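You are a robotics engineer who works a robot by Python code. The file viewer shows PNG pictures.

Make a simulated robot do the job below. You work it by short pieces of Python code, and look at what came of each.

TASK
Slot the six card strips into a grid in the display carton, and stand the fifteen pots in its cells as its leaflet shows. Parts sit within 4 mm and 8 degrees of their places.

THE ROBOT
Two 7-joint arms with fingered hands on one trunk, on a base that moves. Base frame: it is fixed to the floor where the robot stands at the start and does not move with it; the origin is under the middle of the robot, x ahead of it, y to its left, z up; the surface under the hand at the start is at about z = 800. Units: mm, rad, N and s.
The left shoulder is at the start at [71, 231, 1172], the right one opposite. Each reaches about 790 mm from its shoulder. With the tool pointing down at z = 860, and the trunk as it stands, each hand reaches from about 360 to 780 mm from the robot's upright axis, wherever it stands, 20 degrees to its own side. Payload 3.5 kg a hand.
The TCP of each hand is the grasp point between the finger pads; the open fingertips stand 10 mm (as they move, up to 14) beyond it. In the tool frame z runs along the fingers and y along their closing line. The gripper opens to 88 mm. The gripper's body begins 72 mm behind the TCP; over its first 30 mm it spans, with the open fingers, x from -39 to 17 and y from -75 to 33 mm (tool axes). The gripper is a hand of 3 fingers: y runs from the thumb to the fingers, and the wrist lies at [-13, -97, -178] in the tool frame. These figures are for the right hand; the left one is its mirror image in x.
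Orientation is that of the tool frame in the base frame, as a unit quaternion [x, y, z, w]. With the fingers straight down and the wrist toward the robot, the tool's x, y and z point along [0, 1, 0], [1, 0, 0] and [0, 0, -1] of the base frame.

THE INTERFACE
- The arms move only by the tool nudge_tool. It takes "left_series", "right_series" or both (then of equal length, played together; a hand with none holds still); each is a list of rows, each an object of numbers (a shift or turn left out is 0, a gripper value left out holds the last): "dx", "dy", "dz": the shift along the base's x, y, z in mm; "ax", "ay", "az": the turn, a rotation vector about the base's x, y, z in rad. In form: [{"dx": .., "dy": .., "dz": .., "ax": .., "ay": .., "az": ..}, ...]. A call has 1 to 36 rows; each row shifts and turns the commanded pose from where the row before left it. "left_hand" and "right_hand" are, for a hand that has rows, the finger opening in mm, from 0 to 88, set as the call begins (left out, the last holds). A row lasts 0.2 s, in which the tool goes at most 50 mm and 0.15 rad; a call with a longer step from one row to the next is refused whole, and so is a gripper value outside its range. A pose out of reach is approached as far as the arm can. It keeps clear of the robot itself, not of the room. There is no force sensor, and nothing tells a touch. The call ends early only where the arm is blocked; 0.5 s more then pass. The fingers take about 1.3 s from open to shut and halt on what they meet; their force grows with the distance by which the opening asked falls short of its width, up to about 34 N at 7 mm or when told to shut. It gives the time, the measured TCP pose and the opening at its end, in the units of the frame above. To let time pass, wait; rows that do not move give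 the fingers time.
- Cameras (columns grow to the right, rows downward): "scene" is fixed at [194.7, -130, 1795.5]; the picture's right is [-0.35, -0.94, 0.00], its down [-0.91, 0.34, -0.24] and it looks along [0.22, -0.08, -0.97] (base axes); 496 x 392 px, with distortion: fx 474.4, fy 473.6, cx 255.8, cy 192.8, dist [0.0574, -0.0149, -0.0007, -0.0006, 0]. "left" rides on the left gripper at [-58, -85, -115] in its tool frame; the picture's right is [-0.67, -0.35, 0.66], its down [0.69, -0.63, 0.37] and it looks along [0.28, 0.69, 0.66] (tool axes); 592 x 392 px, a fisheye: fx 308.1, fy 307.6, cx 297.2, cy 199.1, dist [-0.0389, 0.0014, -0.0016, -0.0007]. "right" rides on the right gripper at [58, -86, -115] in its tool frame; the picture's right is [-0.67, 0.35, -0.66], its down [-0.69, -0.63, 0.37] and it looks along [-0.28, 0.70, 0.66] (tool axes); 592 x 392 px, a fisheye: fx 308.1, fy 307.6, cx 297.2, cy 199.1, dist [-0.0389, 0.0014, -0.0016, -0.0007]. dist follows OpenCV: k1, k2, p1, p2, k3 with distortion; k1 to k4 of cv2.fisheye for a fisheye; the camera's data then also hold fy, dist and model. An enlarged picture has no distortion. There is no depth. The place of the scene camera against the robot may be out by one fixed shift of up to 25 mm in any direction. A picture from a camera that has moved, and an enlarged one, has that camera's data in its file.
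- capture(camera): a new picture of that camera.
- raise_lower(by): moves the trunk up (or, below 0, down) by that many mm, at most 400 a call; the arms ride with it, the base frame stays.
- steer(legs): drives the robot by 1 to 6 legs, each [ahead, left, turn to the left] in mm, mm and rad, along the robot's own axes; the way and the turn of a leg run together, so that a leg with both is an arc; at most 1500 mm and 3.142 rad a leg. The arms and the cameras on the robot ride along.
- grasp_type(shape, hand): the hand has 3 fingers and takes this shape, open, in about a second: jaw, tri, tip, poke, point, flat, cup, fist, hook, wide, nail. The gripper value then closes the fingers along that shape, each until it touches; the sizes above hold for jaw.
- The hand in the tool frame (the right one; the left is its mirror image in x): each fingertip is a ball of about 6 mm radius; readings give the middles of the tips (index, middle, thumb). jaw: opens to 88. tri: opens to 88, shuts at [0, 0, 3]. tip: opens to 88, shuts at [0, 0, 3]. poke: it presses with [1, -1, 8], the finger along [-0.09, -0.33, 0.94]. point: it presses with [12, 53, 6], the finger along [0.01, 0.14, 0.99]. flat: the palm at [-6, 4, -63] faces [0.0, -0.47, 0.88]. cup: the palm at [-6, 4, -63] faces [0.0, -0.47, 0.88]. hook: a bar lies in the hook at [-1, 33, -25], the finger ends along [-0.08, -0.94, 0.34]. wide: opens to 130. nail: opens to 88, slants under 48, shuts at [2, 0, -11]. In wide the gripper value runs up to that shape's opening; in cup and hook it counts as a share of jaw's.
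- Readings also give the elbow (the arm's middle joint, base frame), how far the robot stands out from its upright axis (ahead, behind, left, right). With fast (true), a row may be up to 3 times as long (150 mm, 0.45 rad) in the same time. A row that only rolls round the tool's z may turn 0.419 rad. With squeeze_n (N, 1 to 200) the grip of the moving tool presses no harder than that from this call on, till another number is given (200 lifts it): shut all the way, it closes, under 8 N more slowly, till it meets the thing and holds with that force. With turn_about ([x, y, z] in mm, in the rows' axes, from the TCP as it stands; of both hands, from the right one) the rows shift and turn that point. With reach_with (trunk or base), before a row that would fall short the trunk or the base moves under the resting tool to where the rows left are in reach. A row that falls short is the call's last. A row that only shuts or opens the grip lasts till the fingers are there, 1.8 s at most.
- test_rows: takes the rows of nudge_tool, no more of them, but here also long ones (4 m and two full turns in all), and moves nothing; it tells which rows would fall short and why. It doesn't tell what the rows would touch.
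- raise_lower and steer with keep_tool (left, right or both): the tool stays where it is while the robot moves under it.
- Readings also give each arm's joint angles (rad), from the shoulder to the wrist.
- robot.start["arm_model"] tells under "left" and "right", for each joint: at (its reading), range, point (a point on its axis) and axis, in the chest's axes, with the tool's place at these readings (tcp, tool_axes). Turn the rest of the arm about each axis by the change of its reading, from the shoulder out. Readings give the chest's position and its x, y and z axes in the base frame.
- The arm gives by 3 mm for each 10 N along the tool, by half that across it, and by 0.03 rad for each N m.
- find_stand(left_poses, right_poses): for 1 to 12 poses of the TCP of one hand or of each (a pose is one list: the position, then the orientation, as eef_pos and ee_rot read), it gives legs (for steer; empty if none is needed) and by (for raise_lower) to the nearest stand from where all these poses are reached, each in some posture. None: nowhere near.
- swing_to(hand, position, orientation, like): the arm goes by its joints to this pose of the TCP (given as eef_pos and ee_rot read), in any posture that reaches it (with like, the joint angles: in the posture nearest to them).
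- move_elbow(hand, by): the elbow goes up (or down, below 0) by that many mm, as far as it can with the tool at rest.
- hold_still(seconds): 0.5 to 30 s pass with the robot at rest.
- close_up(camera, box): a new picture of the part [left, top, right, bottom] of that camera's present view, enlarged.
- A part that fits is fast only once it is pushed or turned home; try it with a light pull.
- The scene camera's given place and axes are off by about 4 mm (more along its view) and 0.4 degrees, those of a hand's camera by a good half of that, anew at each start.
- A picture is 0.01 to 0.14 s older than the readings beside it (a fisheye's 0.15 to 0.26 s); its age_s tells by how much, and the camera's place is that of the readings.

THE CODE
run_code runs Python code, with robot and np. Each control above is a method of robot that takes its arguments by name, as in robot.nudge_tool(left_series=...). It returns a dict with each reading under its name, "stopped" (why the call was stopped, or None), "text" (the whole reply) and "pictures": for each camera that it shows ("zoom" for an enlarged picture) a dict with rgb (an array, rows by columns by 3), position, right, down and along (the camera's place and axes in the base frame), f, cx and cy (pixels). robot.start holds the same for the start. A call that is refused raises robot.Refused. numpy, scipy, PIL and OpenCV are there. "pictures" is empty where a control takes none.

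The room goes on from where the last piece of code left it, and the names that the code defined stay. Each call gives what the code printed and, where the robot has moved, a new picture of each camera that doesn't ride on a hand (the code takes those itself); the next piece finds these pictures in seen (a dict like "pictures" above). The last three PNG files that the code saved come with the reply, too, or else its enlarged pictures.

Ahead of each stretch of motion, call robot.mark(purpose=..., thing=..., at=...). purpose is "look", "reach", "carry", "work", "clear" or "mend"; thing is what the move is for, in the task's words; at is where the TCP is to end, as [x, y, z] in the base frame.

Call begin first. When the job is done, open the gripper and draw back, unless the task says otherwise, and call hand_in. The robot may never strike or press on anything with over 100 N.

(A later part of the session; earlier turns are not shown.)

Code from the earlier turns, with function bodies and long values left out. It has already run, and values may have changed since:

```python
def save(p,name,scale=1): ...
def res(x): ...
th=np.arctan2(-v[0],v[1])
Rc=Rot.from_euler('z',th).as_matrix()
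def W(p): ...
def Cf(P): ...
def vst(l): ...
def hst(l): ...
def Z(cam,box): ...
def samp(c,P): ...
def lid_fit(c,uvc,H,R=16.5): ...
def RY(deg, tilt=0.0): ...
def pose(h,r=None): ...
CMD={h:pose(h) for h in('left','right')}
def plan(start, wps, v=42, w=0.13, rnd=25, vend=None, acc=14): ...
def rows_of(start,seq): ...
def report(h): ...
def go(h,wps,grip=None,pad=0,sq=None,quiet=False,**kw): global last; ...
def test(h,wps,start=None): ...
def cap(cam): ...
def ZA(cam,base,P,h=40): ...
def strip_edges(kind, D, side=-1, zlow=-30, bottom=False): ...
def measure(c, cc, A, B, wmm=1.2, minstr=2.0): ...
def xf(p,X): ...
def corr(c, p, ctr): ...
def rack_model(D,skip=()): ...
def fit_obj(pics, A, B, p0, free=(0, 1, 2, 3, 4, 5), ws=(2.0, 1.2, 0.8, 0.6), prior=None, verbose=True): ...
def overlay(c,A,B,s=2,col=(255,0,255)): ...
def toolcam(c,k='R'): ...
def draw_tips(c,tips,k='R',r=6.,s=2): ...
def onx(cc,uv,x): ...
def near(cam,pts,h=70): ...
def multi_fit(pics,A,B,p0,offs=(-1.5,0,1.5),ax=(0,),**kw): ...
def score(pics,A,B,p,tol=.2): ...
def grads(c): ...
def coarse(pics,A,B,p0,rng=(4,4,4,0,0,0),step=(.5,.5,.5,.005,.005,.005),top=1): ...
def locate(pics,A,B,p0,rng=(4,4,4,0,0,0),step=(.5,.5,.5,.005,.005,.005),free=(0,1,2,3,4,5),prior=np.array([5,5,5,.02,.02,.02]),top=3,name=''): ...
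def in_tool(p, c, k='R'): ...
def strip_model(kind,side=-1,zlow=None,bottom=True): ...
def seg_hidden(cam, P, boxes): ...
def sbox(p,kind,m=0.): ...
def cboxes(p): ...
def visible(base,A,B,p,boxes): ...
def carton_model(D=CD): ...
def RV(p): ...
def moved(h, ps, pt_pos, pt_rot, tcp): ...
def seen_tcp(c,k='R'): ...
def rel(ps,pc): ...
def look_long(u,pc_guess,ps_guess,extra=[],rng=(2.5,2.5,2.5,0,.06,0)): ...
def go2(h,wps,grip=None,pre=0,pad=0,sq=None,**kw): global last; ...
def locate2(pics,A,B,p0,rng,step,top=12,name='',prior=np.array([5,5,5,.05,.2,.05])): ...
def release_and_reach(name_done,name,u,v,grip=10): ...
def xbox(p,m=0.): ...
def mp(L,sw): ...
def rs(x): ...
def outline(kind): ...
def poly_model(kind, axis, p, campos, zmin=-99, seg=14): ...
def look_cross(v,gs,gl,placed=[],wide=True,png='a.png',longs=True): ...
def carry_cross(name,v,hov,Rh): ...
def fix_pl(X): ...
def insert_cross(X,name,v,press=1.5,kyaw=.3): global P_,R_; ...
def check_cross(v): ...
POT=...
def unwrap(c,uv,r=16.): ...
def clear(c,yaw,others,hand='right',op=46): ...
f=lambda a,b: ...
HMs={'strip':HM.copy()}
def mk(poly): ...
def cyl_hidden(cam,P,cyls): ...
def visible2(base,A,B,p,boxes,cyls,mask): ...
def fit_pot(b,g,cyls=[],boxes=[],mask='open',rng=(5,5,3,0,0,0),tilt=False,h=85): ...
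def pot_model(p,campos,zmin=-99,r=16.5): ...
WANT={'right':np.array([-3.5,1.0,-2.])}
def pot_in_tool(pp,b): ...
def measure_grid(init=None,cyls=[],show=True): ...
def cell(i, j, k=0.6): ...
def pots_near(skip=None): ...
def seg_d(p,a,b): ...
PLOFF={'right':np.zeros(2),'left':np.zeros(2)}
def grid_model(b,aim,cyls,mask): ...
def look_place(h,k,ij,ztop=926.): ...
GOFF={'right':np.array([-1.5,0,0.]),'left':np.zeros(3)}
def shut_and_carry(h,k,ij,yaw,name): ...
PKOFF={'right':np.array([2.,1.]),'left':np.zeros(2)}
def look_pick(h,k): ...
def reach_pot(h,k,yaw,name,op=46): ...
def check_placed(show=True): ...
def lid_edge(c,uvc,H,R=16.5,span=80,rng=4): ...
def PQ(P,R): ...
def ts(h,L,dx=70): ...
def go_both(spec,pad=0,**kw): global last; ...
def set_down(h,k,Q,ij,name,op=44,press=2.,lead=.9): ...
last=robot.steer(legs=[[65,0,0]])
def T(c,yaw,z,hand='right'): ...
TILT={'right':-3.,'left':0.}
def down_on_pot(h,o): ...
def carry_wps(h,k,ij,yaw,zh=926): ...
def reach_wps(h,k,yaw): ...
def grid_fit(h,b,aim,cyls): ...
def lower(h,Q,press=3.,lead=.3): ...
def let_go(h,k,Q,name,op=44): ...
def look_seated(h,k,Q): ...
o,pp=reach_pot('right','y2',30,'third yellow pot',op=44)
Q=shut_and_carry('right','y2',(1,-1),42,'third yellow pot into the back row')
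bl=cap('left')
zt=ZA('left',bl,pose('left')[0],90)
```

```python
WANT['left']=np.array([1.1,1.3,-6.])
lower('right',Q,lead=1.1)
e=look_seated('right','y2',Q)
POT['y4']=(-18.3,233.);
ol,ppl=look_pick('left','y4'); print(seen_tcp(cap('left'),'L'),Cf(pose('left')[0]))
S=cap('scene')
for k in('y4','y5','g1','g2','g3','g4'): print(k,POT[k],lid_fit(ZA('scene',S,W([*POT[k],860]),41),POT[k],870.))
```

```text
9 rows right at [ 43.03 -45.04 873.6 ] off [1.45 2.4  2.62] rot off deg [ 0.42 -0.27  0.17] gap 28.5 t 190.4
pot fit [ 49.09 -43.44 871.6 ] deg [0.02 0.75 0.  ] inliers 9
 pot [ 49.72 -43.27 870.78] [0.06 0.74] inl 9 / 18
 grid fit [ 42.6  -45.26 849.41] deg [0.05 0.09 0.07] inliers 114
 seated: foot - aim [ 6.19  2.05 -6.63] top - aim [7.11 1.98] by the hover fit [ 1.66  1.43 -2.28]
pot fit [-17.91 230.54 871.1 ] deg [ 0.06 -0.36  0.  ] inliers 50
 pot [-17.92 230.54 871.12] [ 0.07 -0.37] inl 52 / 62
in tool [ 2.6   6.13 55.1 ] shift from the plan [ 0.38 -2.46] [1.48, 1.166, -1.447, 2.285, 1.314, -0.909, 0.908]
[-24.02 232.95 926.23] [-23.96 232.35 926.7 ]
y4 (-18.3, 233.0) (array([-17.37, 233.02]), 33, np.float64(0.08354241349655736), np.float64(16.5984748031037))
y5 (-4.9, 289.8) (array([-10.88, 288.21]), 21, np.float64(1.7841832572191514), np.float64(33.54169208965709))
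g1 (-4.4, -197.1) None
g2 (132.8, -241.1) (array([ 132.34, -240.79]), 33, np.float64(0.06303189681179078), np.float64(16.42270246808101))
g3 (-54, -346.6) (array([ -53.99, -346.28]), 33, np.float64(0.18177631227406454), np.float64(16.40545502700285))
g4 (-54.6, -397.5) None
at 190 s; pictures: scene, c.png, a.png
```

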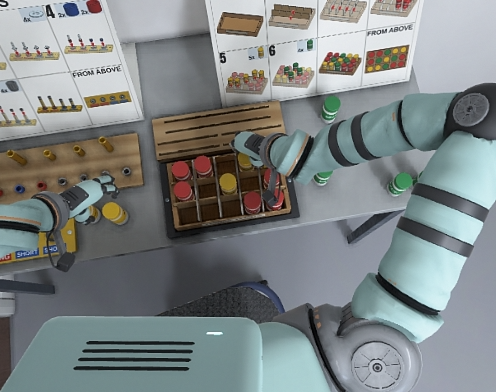

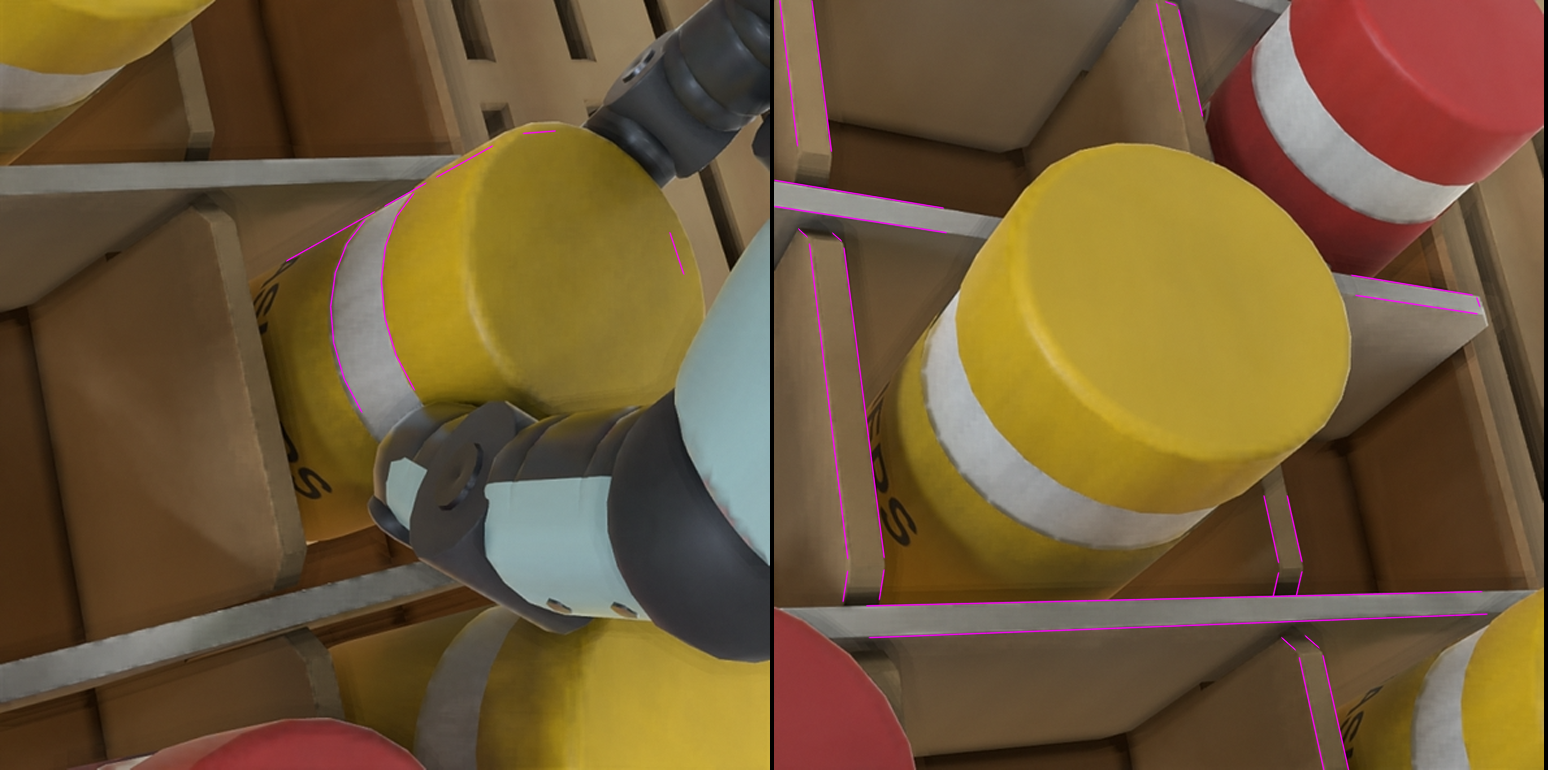

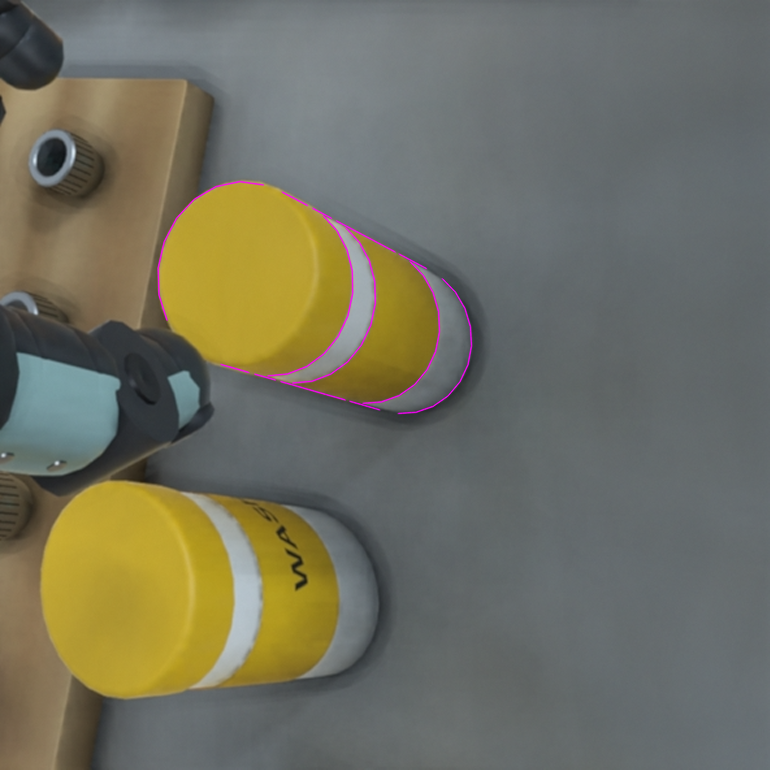

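```python
let_go('right','y2',Q,'third yellow pot')
POT['y4']=(-17.4,233.); POT['g2']=(132.5,-240.9)
c=Cf(CMD['right'][0]); Rn=CMD['right'][1]; RW=T(POT['g1'],45,918)+[62,0,0]+Rc@np.array([2,1,0])
rw=[(W([c[0],c[1],892]),Rn,16),(W([c[0],c[1],918]),Rn,30),(RW,RY(45,-3),42)]
print(test('right',rw).split('\n')[0])
d=CMD['left'][1].apply(ol-WANT['left']); PL=CMD['left'][0]+d; print(Cf(PL))
robot.mark(purpose='reach',thing='fourth yellow pot',at=list(PL))
go_both({'right':dict(wps=rw),'left':dict(wps=[(np.r_[PL[:2],905],CMD['left'][1],14),(np.r_[PL[:2],890],CMD['left'][1],10)],pre=3)},pad=3,rnd=10,acc=12,w=.14)
print(last['right_joint angles'],last['right_elbow'])
ol,ppl=look_pick('left','y4'); check_placed()
```

```text
1 rows right at [ 42.4  -46.49 870.9 ] off [ 0.82  0.96 -0.08] rot off deg [ 0.24 -0.09  0.17] gap 43.6 t 191.7
every row is in reach
[-18.09 228.9  863.9 ]
11 rows right at [  56.08 -183.63  918.4 ] off [1.   1.14 0.4 ] rot off deg [ 0.22 -0.03  0.05] gap 44.4 t 194.0
11 rows left at [-19.73 229.51 891.8 ] off [-1.64  0.61  1.8 ] rot off deg [-0.01  0.26  0.15] gap 44.7 t 194.0
[-0.407, 2.265, -0.056, 2.164, 0.489, 0.063, 1.278] [203.0, -478.8, 1309.0]
pot fit [-17.22 229.8  872.46] deg [ 0.2  -0.15  0.  ] inliers 47
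 pot [-17.28 229.79 872.54] [ 0.22 -0.19] inl 46 / 56
in tool [ 1.91  0.31 20.36] shift from the plan [ 0.12 -3.21] [1.395, 1.107, -1.463, 2.234, 1.197, -0.89, 0.918]
  r1 (array([-0.99, -0.8 ]), 33, 0.18)
  r3 (array([-0.04, -0.21]), 33, 0.09)
  r2 (array([-1.32, -2.31]), 33, 0.18)
  r4 (array([1.35, 0.33]), 33, 0.13)
  r5 (array([-0.5 ,  1.76]), 33, 0.14)
  r6 (array([-2.54,  0.68]), 33, 0.11)
  y3 (array([ 1.01, -1.16]), 33, 0.06)
  y1 (array([-1.82, -0.55]), 33, 0.09)
  y2 (array([1.09, 0.  ]), 33, 0.07)
at 194 s; pictures: scene, a.png, b.png
```

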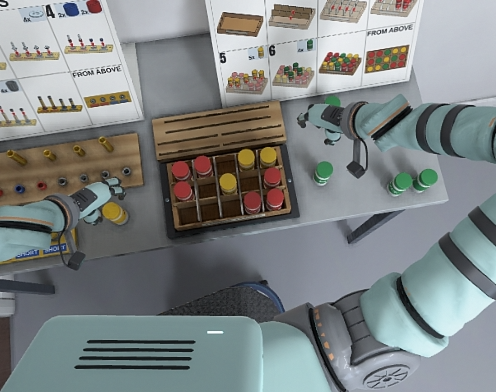

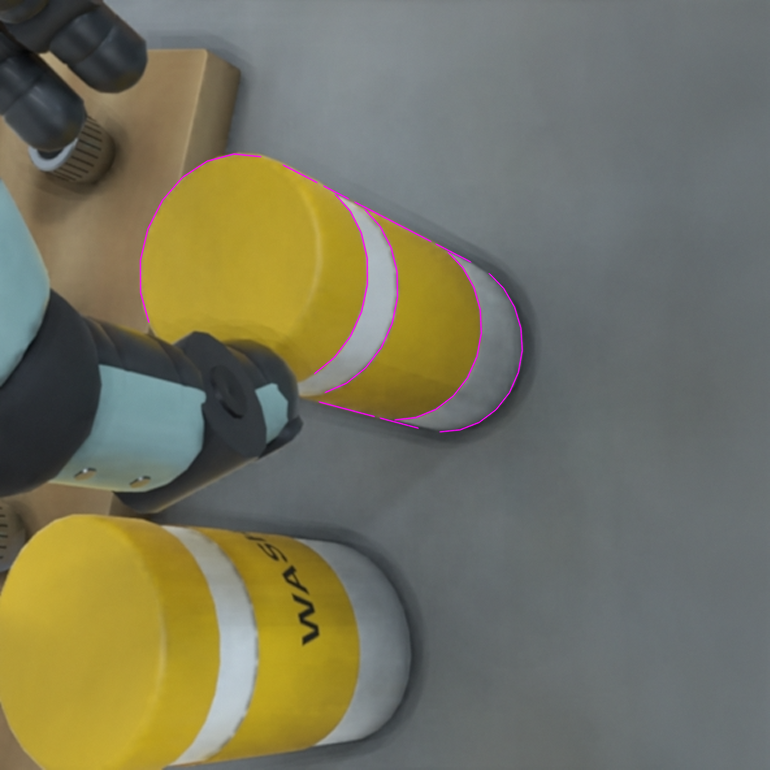

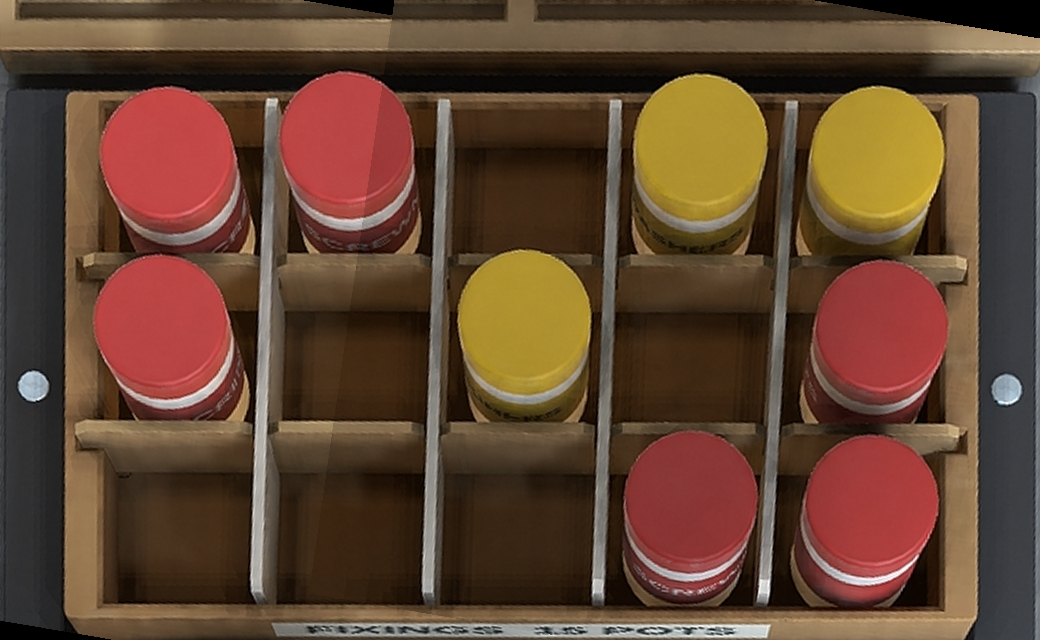

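```python
HMs['held_tip']=HMs['held']; HMs['held']=HMs['held_jaw']
PLOFF['left']=np.array([1.2,-1.]); GOFF['left']=np.array([0,-2.,1.])
down_on_pot('left',ol)
Q=shut_and_carry('left','y4',(-1,2),-65,'fourth yellow pot into the front left cell')
```

```text
shift [ -0.12   1.27 -26.36] z 863.6356807927045
4 rows left at [-19.45 229.67 865.4 ] off [-1.24 -0.51  1.76] rot off deg [-0.01  0.26  0.15] gap 44.7 t 195.1
1 rows left at [-19.36 229.68 865.4 ] off [-1.14 -0.49  1.76] rot off deg [-0.01  0.26  0.15] gap 30.1 t 196.4
13 rows left at [-46.55  86.83 926.4 ] off [-0.84  0.06  0.4 ] rot off deg [0.07 0.14 0.28] gap 25.2 t 199.4
[1.607, 0.717, -1.457, 2.145, 1.381, -0.962, 0.86] [[-6.7, 17.2, 4.5], [10.2, 16.6, 3.2], [0.6, -22.0, 2.5]]
pot fit [-42.74  83.77 931.73] deg [1.56 0.46 0.  ] inliers 35
 pot [-42.6   83.61 931.5 ] [1.65 0.51] inl 34 / 39
 grid fit [-44.34  86.43 853.26] deg [ 0.24 -0.28 -0.13] inliers 89
 foot - aim [ 1.1  -0.75  6.27] grid off [-0.65 -2.36  2.46] n 76 in tool (array([ 2.59,  3.86, -3.45]), array([ 0.  , -0.03,  1.  ]))
at 199 s; pictures: scene, a.png
```

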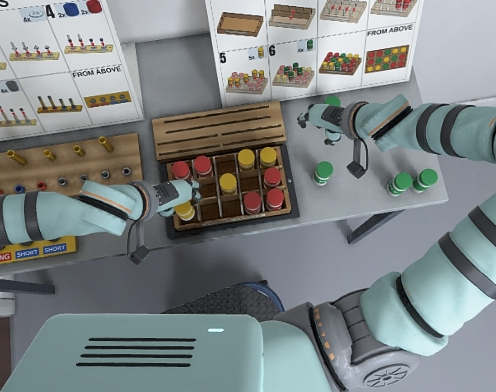

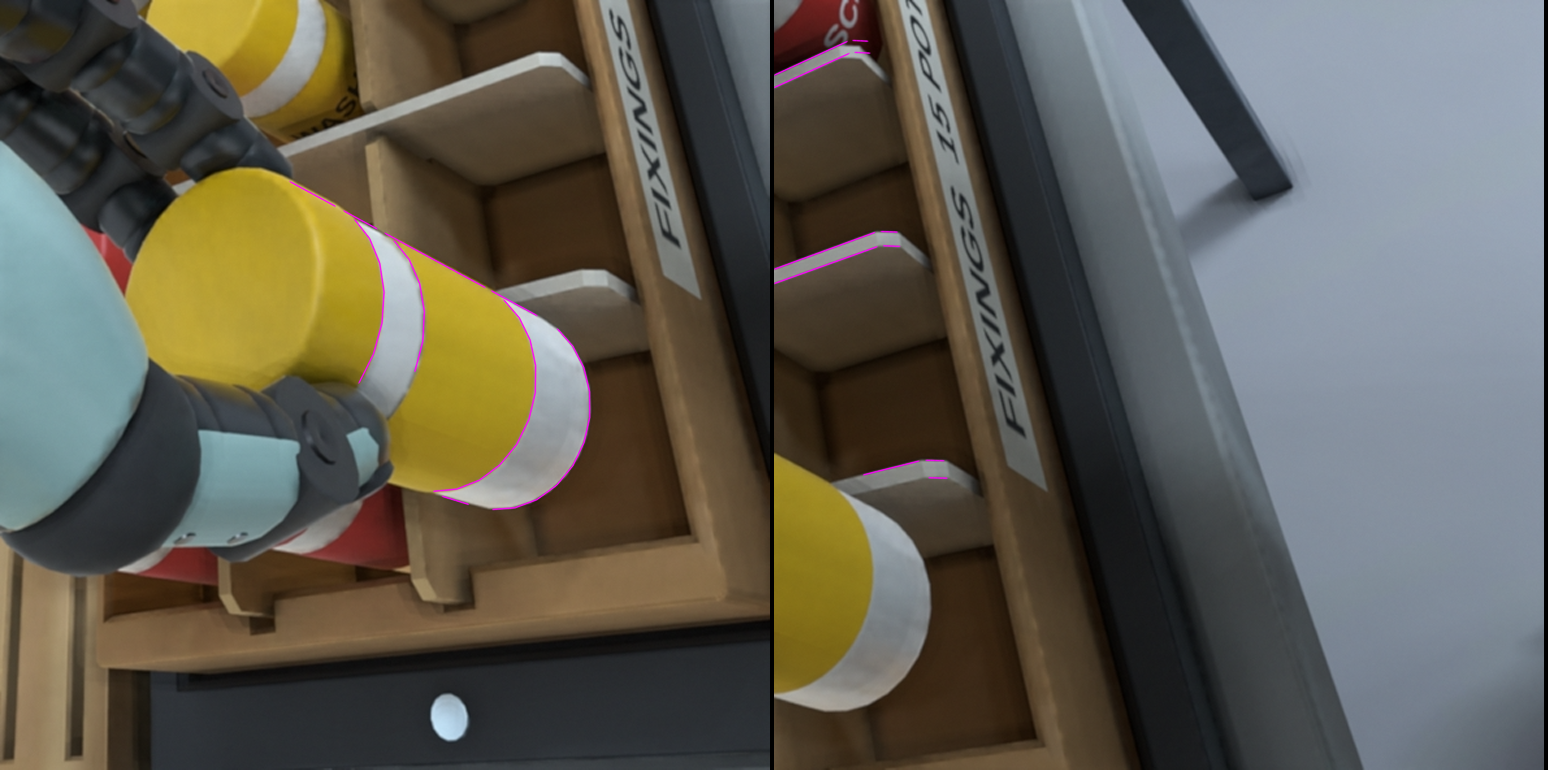

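```python
lower('left',Q,lead=.8)
e=look_seated('left','y4',Q)
```

```text
8 rows left at [-47.67  86.82 873.9 ] off [-1.19  0.03  1.17] rot off deg [0.07 0.14 0.28] gap 25.4 t 201.0
pot fit [-44.35  82.66 878.28] deg [1.56 0.48 0.  ] inliers 14
 pot [-44.44  82.76 878.42] [1.48 0.46] inl 14 / 24
 grid fit [-45.36  84.52 851.96] deg [ 0.24 -0.15 -0.09] inliers 61
 seated: foot - aim [ 0.35  0.09 -1.51] top - aim [ 0.92 -1.76] by the hover fit [ 0.46  0.1  -2.06]
at 201 s; pictures: scene, c.png
```

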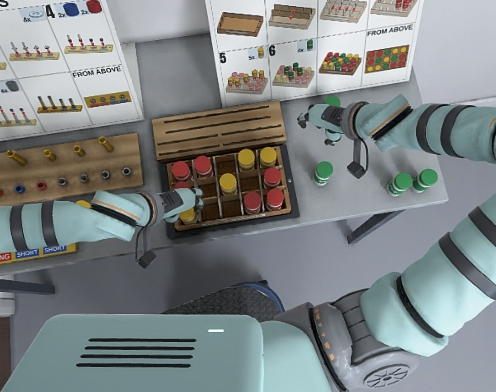

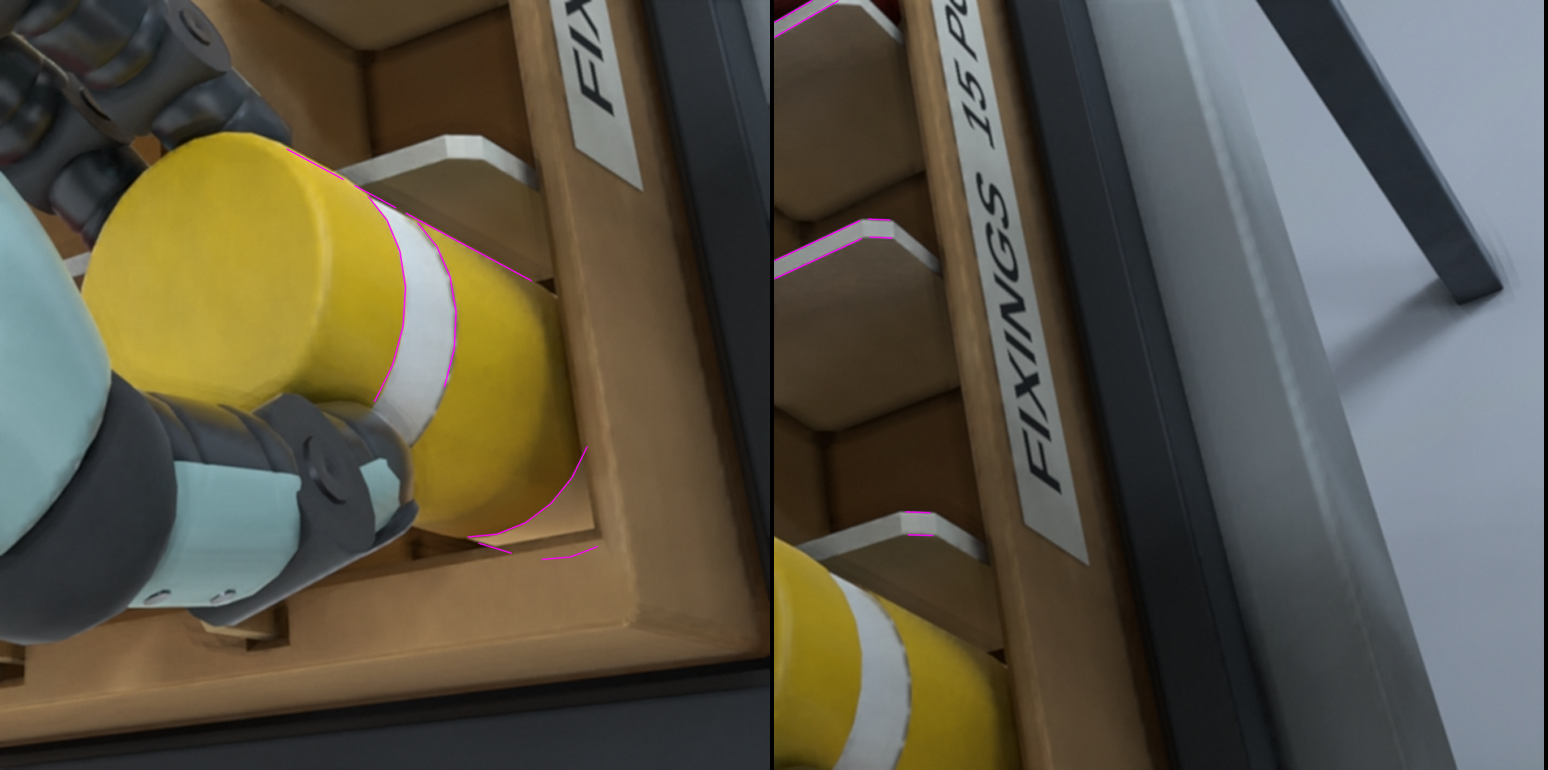

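```python
let_go('left','y4',Q,'fourth yellow pot',op=45)
PKOFF['left']=np.array([2,-2.5])
ol,ppl=reach_pot('left','y5',-45,'fifth yellow pot',op=45)
check_placed()
```

```text
1 rows left at [-46.78  87.5  873.2 ] off [-0.3   0.71  0.47] rot off deg [0.15 0.29 0.28] gap 45.0 t 202.4
13 rows left at [ -7.23 286.09 894.1 ] off [-1.56  0.35  2.1 ] rot off deg [0.2  0.11 0.34] gap 44.8 t 205.7
pot fit [ -2.96 284.82 872.21] deg [ 0.23 -0.16  0.  ] inliers 48
 pot [ -2.94 284.82 872.23] [ 0.25 -0.15] inl 48 / 56
in tool [ 1.8   2.8  22.59] shift from the plan [ 1.96 -4.98] [1.384, 1.262, -1.466, 2.182, 1.36, -0.757, 0.618]
  r1 (array([-0.98, -0.78]), 33, 0.17)
  r3 (array([-0.04, -0.23]), 33, 0.09)
  r2 (array([-1.32, -2.32]), 33, 0.19)
  r4 (array([1.34, 0.34]), 33, 0.18)
  r5 (array([-0.49,  1.77]), 33, 0.13)
  r6 (array([-2.54,  0.67]), 33, 0.19)
  y3 (array([ 1.  , -1.17]), 33, 0.07)
  y1 (array([-1.84, -0.55]), 33, 0.1)
  y2 (array([1.1, 0. ]), 33, 0.08)
  y4 (array([-0.94,  0.86]), 33, 0.1)
at 206 s; pictures: scene, a.png, b.png
```

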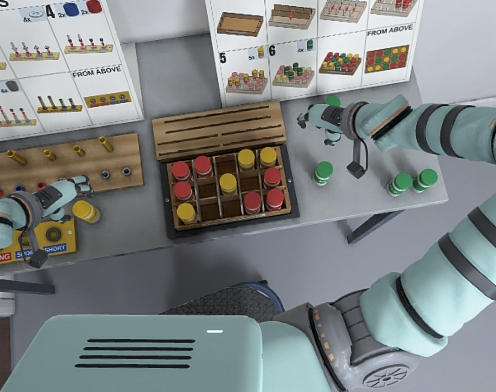

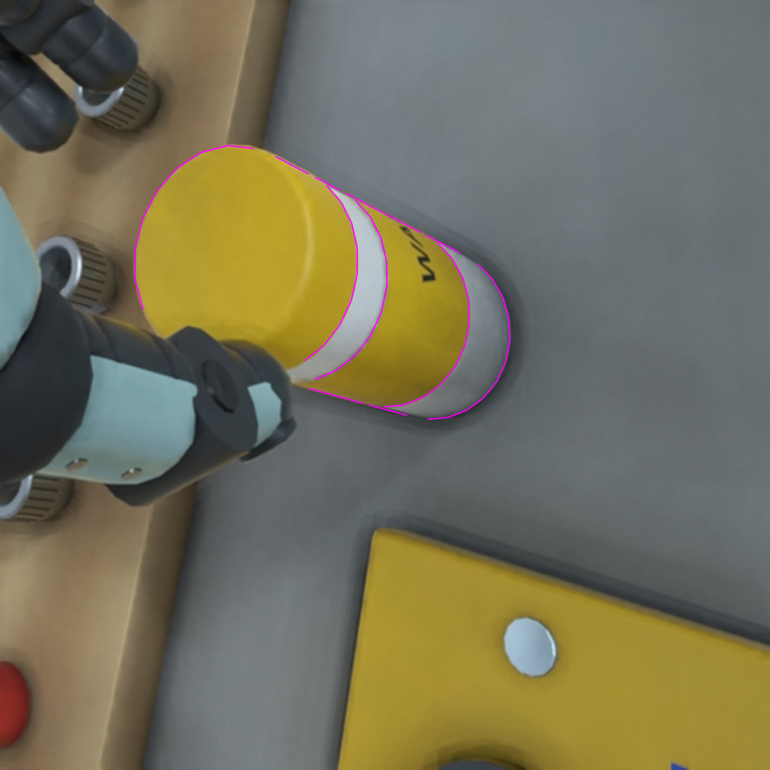

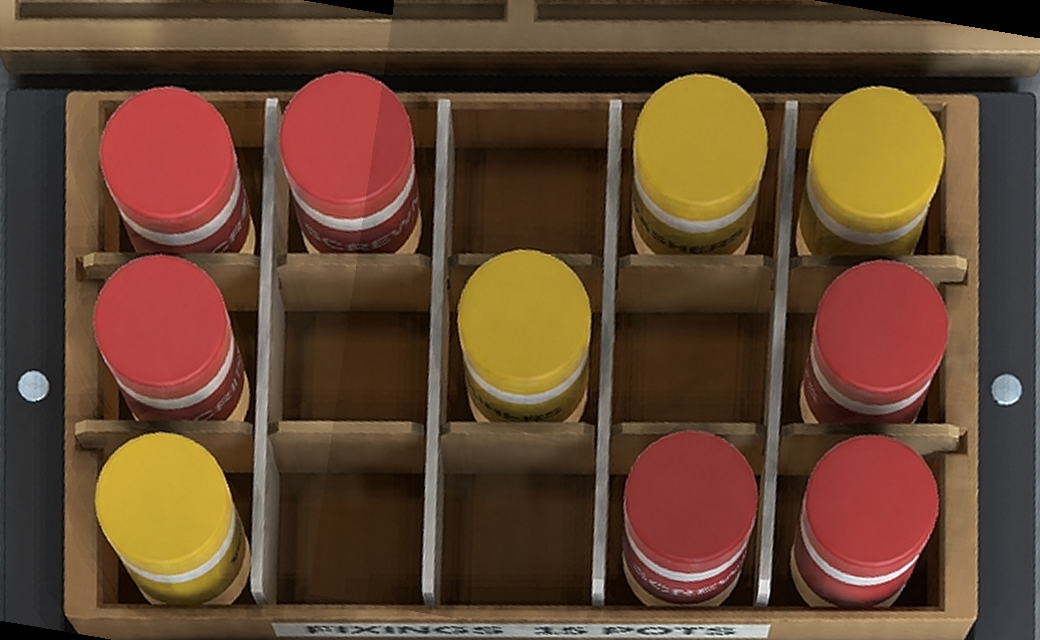

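```python
down_on_pot('left',ol)
Q=shut_and_carry('left','y5',(-1,1),-45,'fifth yellow pot')
```

```text
shift [  1.56  -0.57 -28.59] z 863.4074064837715
5 rows left at [ -4.39 285.63 864.1 ] off [-0.27  0.46  0.69] rot off deg [0.15 0.21 0.34] gap 44.8 t 206.9
1 rows left at [ -4.31 285.75 864.1 ] off [-0.2   0.58  0.69] rot off deg [0.2  0.11 0.34] gap 27.2 t 208.2
15 rows left at [-44.89  44.25 927.8 ] off [0.49 1.74 1.8 ] rot off deg [0.2  0.11 0.34] gap 23.9 t 211.5
[1.698, 0.522, -1.499, 2.119, 1.223, -1.23, 1.541] [[-6.4, 17.5, 3.4], [8.9, 17.4, 2.6], [-0.5, -22.1, 2.5]]
pot fit [-39.51  41.53 933.  ] deg [2.05 1.81 0.  ] inliers 34
 pot [-39.7   41.41 933.33] [2.2  1.78] inl 34 / 40
 grid fit [-42.95  43.75 852.41] deg [ 0.36 -0.19  0.05] inliers 103
 foot - aim [1.01 0.42 9.01] grid off [ 0.86 -1.31  1.61] n 71 in tool (array([ 1.61,  4.18, -4.8 ]), array([ 0.  , -0.04,  1.  ]))
at 211 s; pictures: scene, a.png
```

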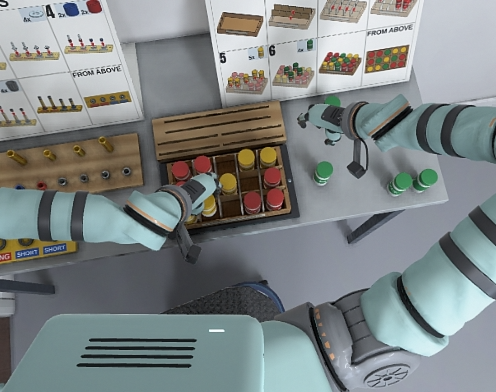

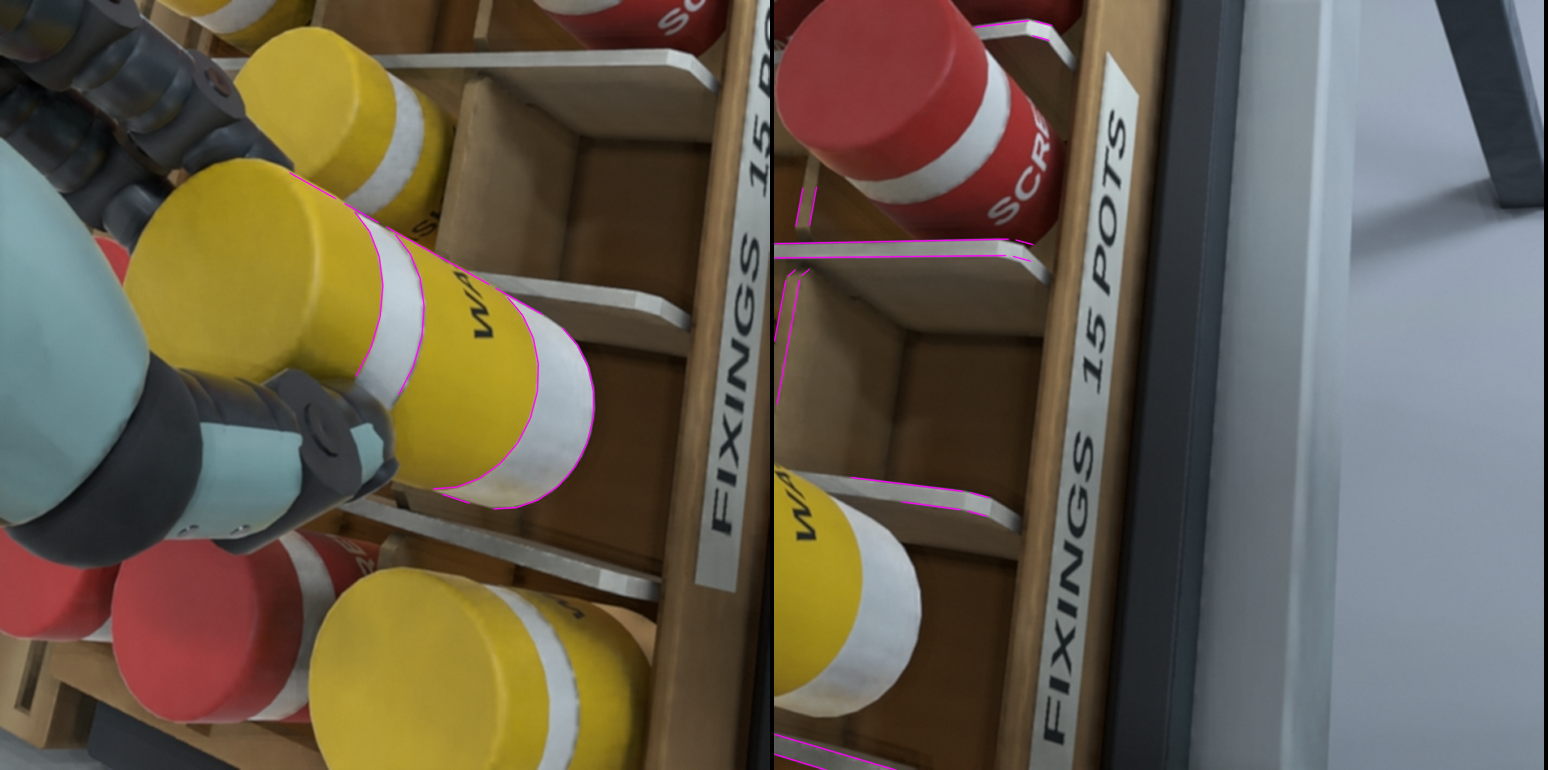

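```python
lower('left',Q,lead=1.0)
e=look_seated('left','y5',Q)
```

```text
9 rows left at [-46.19  41.04 873.  ] off [-0.51 -0.34  3.01] rot off deg [0.2  0.11 0.34] gap 24.0 t 213.3
pot fit [-40.17  38.12 877.23] deg [2.24 1.68 0.  ] inliers 16
 pot [-40.47  38.14 877.68] [2.27 1.62] inl 16 / 23
 grid fit [-43.58  42.18 853.05] deg [ 0.19 -0.15 -0.06] inliers 56
 seated: foot - aim [ 1.08 -1.19 -3.29] top - aim [ 3.11 -4.03] by the hover fit [-0.29 -1.17 -1.78]
at 213 s; pictures: scene, c.png
```

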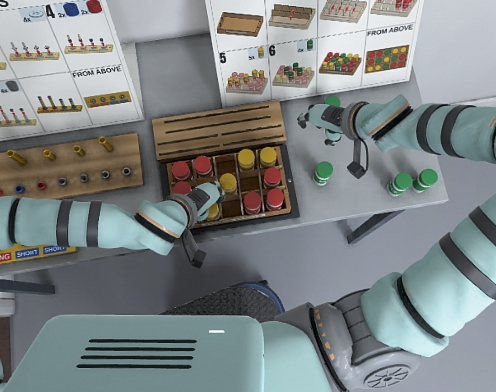

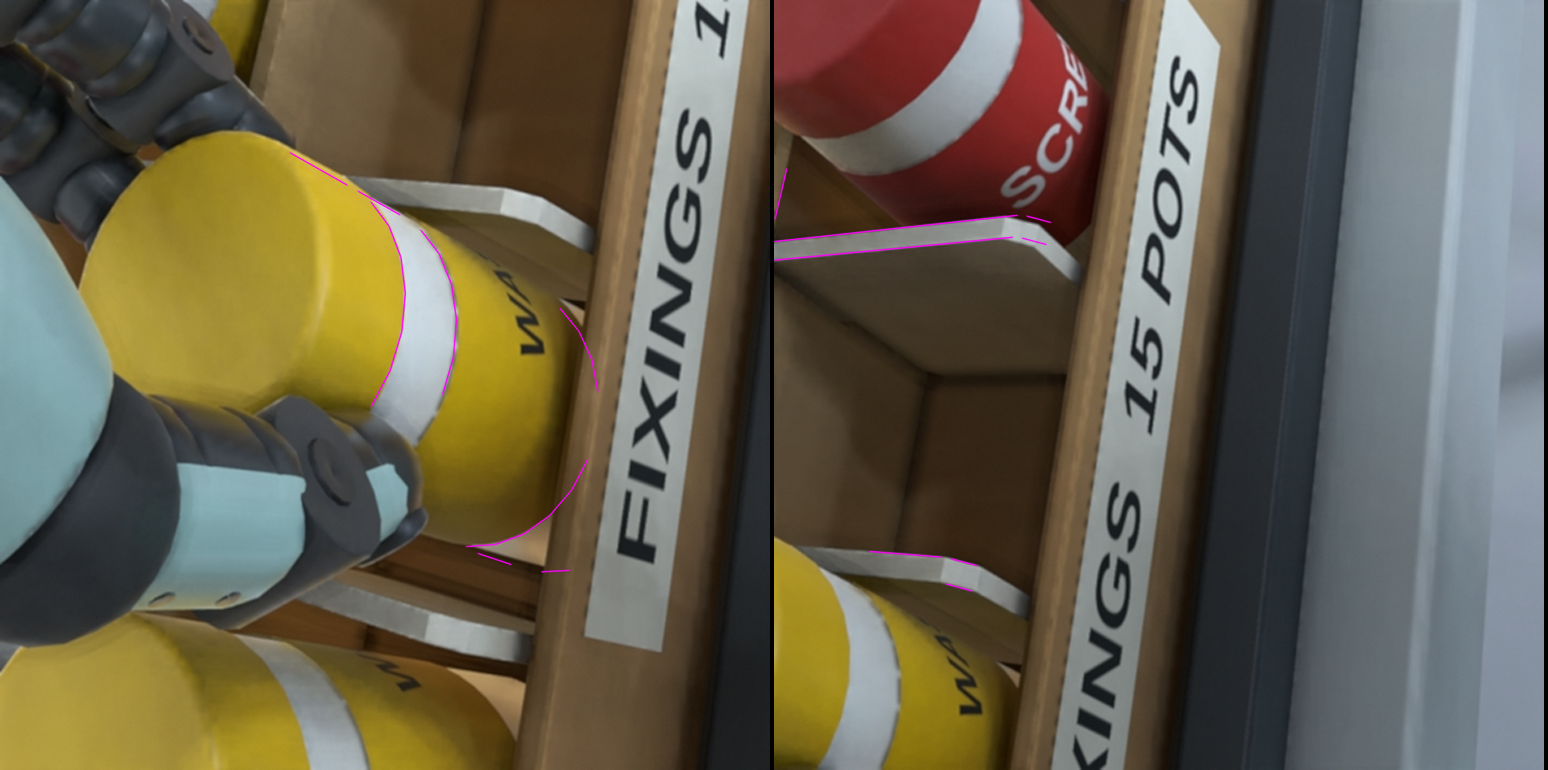

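```python
let_go('left','y5',Q,'fifth yellow pot',op=45)
c=Cf(CMD['left'][0]); Rn=CMD['left'][1]
robot.mark(purpose='clear',thing='fifth yellow pot',at=list(W([-10,235,945])))
go2('left',[(W([c[0],c[1],892]),Rn,16),(W([c[0],c[1],925]),Rn,30),(W([-10,235,945]),Rn,42)],rnd=13,pad=0,acc=12,w=.14)
check_placed()
print(last['text'])
```

```text
1 rows left at [-45.23  40.82 872.3 ] off [ 0.45 -0.56  2.31] rot off deg [0.2  0.11 0.34] gap 44.8 t 214.7
9 rows left at [-10.92 236.54 946.4 ] off [-0.92  1.54  1.4 ] rot off deg [-0.21  0.15  0.12] gap 44.7 t 216.9
  r1 (array([-0.97, -0.77]), 33, 0.16)
  r3 (array([-0.05, -0.23]), 33, 0.1)
  r2 (array([-1.34, -2.32]), 33, 0.18)
  r4 (array([1.35, 0.31]), 33, 0.17)
  r5 (array([-0.5 ,  1.73]), 33, 0.12)
  r6 (array([-2.53,  0.68]), 33, 0.16)
  y3 (array([ 1.03, -1.34]), 33, 0.07)
  y1 (array([-1.82, -0.56]), 33, 0.09)
  y2 (array([1.09, 0.01]), 33, 0.07)
  y4 (array([-0.93,  0.83]), 33, 0.09)
  y5 (array([-1.31, -2.13]), 33, 0.08)
clock: 216.9
left_eef_pos: [480.2, 83.2, 946.4]
left_ee_rot: [0.956, 0.292, -0.002, 0.001]
left_finger_gap: 44.7
left_shape: jaw
left_fingertips: [[-5.2, 27.1, 4.4], [8.6, 27.7, 2.5], [-0.6, -29.8, 3.2]]
left_joint angles: [1.6, 1.187, -1.51, 2.248, 1.408, -0.852, 0.848]
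left_elbow: [359.9, 435.7, 1203.1]
right_eef_pos: [463.6, -341.1, 918.7]
right_ee_rot: [0.47, 0.882, 0.025, 0.012]
right_finger_gap: 44.4
right_shape: tip
right_fingertips: [[-0.1, 28.0, 2.7], [-6.7, -3.2, -40.1], [-0.1, -29.3, 2.4]]
right_joint angles: [-0.4, 2.265, -0.061, 2.168, 0.489, 0.063, 1.278]
right_elbow: [203.6, -478.8, 1310.1]
left joints allow a turn about the tool's z of: [1.92, -1.396]
trunk travel left (down, up): [-225.0, 229.0]
robot x, y, heading: [62.1, 1.7, 0.001]
stands out: [463.0, 244.0, 507.0, 553.0]
chest position: [76.8, -1.1, 1149.4]
chest axes: [[0.99, 0.0, -0.1412], [0.0, 1.0, 0.0005], [0.1412, -0.0005, 0.99]]
at 217 s; pictures: scene, b.png
```

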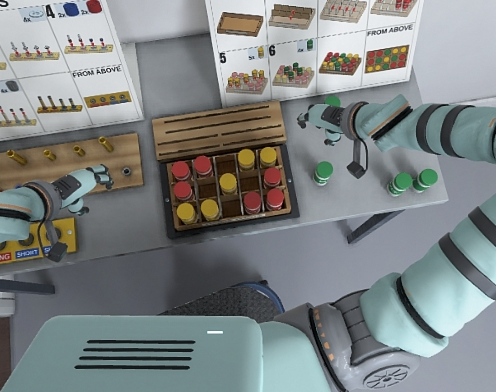

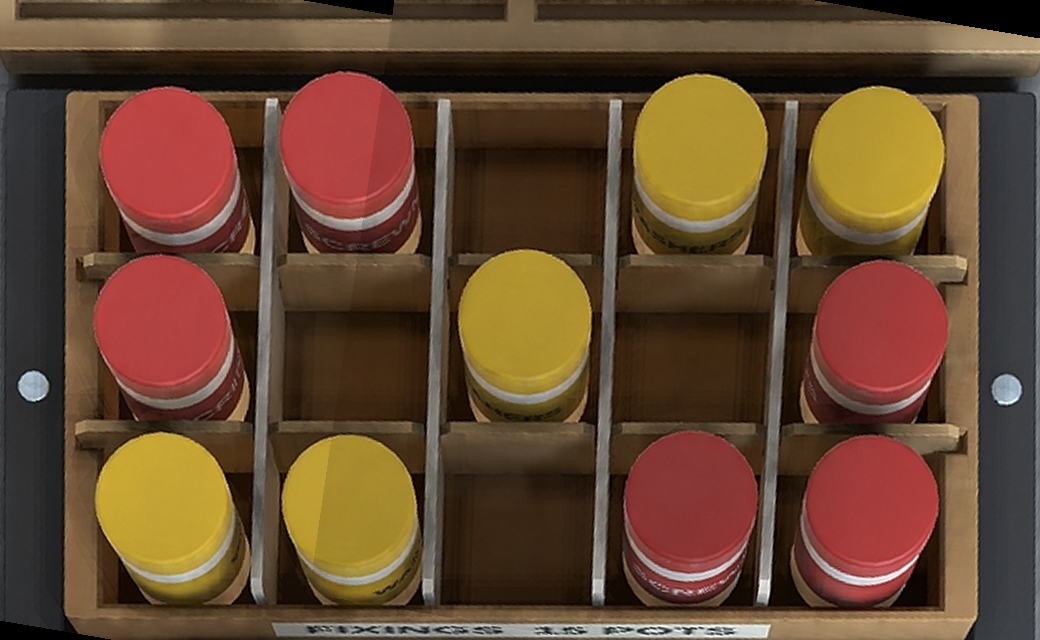

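```python
HMs['held']=HMs['held_tip']
h='right'
ps=[]
for c,y,z in [(POT['g1'],45,865),(POT['g2'],45,865),(POT['g3'],35,865),(POT['g4'],35,865),(cell(1,0)[0],45,872),(cell(0,1)[0],45,872),(cell(0,-1)[0],45,872),(cell(-1,0)[0],45,872),(cell(-1,0)[0],45,962),(cell(0,-1)[0],45,962),(POT['g3'],35,962),(POT['g1'],45,962)]:
    ps.append(list(T(c,y,z,h))+list(RY(y,TILT[h]).as_quat()))
print(robot.find_stand(right_poses=ps)['text'])
print(th, W([0,0,0]), Rc)
for ij in [(1,0),(0,1),(0,-1),(-1,0)]: print(ij,cell(*ij))
```

```text
legs: []
by: 100.0
-0.1945638686984247 [ 445.18 -150.99    0.  ] [[ 0.98  0.19  0.  ]
 [-0.19  0.98 -0.  ]
 [-0.    0.    1.  ]]
(1, 0) (array([44.07, -0.87]), array([44.07, -0.05]), np.float64(-1.4197697913846952))
(0, 1) (array([ 0.19, 44.18]), array([ 0.19, 44.06]), np.float64(44.24875250034737))
(0, -1) (array([ -0.04, -43.97]), array([ -0.04, -43.93]), np.float64(-43.99711230693871))
(-1, 0) (array([-43.93,   1.03]), array([-43.93,   0.18]), np.float64(1.5976970703032194))
at 217 s; pictures: scene
```

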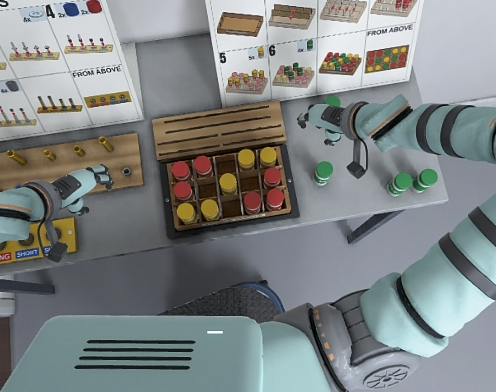

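```python
sh=np.array([62.,0,0])
def seqtest(order,sh):
    wps=[]
    for k,yp,ij in order:
        a=cell(*ij)[0]
        for c,y,z in [(POT[k],yp,916),(POT[k],yp,865),(POT[k],yp,962),(a,45,962),(a,45,872),(a,45,916)]:
            wps.append((T(c,y,z,h)+sh,RY(y,TILT[h])))
    return test(h,wps)
print(seqtest([('g1',45,(0,1)),('g2',45,(1,0)),('g3',35,(-1,0)),('g4',35,(0,-1))],sh))
print(seqtest([('g1',45,(0,1)),('g2',45,(1,0)),('g3',35,(-1,0)),('g4',35,(0,-1))],sh*0))
print(seqtest([('g1',45,(0,1)),('g2',45,(1,0)),('g3',35,(-1,0)),('g4',35,(0,-1))],np.array([0,0,-100.])))
```

```text
right hand would fall short: row 4, 5, 6, 7, 8, 10, 11, 12, 13, 17 (row 4: joint 1, 2 at its end (1 is at the shoulder); short by 14.0 mm and 0.0 rad; another posture of the arm reaches the last pose; with reach_with the robot looks for a place from which the rows are in reach)
right fingertips at the last pose, as now bent (base frame): [[520.0, -177.0, 915.0], [496.0, -202.0, 956.0], [473.0, -209.0, 913.0]]
right hand would fall short: row 5, 6, 11, 16, 17, 18, 19 (row 5: joint 1, 2 at its end (1 is at the shoulder); short by 75.0 mm and 0.0 rad; another posture of the arm reaches the last pose; with reach_with the robot looks for a place from which the rows are in reach)
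right fingertips at the last pose, as now bent (base frame): [[458.0, -177.0, 915.0], [434.0, -202.0, 956.0], [411.0, -209.0, 913.0]]
right hand would fall short: row 2, 4, 5, 6, 7, 8, 9, 10, 11, 12, 13, 16, 17, 18, 19, 23 (row 2: joint 1, 7 at its end (1 is at the shoulder); short by 26.0 mm and 0.0 rad; another posture of the arm reaches the last pose; with reach_with the robot looks for a place from which the rows are in reach)
right fingertips at the last pose, as now bent (base frame): [[458.0, -177.0, 815.0], [434.0, -202.0, 856.0], [411.0, -209.0, 813.0]]
at 217 s; pictures: scene
```

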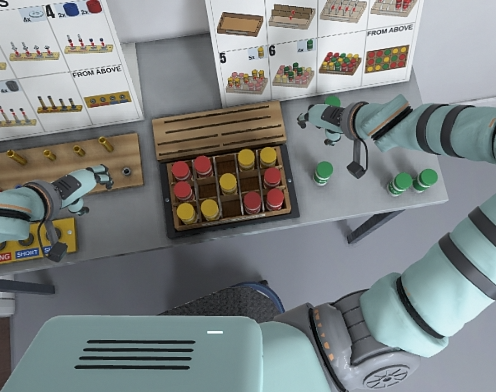

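```python
import types
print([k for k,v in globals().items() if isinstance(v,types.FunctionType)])
import json
am=robot.start['arm_model']['right']
print(am)
print(robot.start.get('right_joint angles'), robot.start.get('right_elbow'), robot.start.get('right_eef_pos'), robot.start.get('chest position'))
print(last.keys())
```

```text
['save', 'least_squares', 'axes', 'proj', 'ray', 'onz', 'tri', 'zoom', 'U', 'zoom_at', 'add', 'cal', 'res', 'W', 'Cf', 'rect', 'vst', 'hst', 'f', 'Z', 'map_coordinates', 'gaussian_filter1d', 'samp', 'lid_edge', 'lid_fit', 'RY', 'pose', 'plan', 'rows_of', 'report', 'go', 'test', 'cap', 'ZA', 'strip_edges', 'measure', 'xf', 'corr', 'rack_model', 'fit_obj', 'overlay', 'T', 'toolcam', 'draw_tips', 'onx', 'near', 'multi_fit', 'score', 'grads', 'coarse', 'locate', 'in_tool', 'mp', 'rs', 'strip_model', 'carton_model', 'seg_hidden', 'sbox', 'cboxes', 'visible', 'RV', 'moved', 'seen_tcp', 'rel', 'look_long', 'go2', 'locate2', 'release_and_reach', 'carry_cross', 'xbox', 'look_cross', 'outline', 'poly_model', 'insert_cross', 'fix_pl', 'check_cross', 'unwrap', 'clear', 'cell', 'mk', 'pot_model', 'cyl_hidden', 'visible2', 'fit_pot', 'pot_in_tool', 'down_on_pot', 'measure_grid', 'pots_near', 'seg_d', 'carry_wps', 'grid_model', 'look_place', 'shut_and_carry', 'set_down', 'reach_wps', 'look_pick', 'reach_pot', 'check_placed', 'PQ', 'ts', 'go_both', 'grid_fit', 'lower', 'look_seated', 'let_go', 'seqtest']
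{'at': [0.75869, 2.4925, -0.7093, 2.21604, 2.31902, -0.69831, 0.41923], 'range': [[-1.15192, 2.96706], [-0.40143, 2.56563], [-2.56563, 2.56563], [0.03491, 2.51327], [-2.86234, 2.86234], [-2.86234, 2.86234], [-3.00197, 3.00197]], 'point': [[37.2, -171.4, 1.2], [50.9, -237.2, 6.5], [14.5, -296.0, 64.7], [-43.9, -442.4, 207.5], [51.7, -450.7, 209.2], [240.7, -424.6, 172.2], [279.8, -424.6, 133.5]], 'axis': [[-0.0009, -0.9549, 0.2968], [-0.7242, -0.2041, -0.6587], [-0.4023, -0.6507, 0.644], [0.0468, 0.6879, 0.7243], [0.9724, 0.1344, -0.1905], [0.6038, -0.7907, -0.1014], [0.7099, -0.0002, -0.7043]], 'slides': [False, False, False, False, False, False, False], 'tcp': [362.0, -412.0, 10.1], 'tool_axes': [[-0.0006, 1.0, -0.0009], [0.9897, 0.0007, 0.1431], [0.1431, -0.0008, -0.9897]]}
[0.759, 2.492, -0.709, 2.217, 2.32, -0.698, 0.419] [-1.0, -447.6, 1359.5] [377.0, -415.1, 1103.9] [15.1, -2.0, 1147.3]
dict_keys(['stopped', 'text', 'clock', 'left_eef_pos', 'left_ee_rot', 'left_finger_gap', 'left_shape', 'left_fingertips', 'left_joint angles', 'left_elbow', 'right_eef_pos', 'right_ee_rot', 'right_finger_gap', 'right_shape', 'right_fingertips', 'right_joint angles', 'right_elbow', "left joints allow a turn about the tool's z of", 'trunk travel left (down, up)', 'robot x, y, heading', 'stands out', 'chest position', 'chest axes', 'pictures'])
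at 217 s; pictures: none, as the robot has not moved
```

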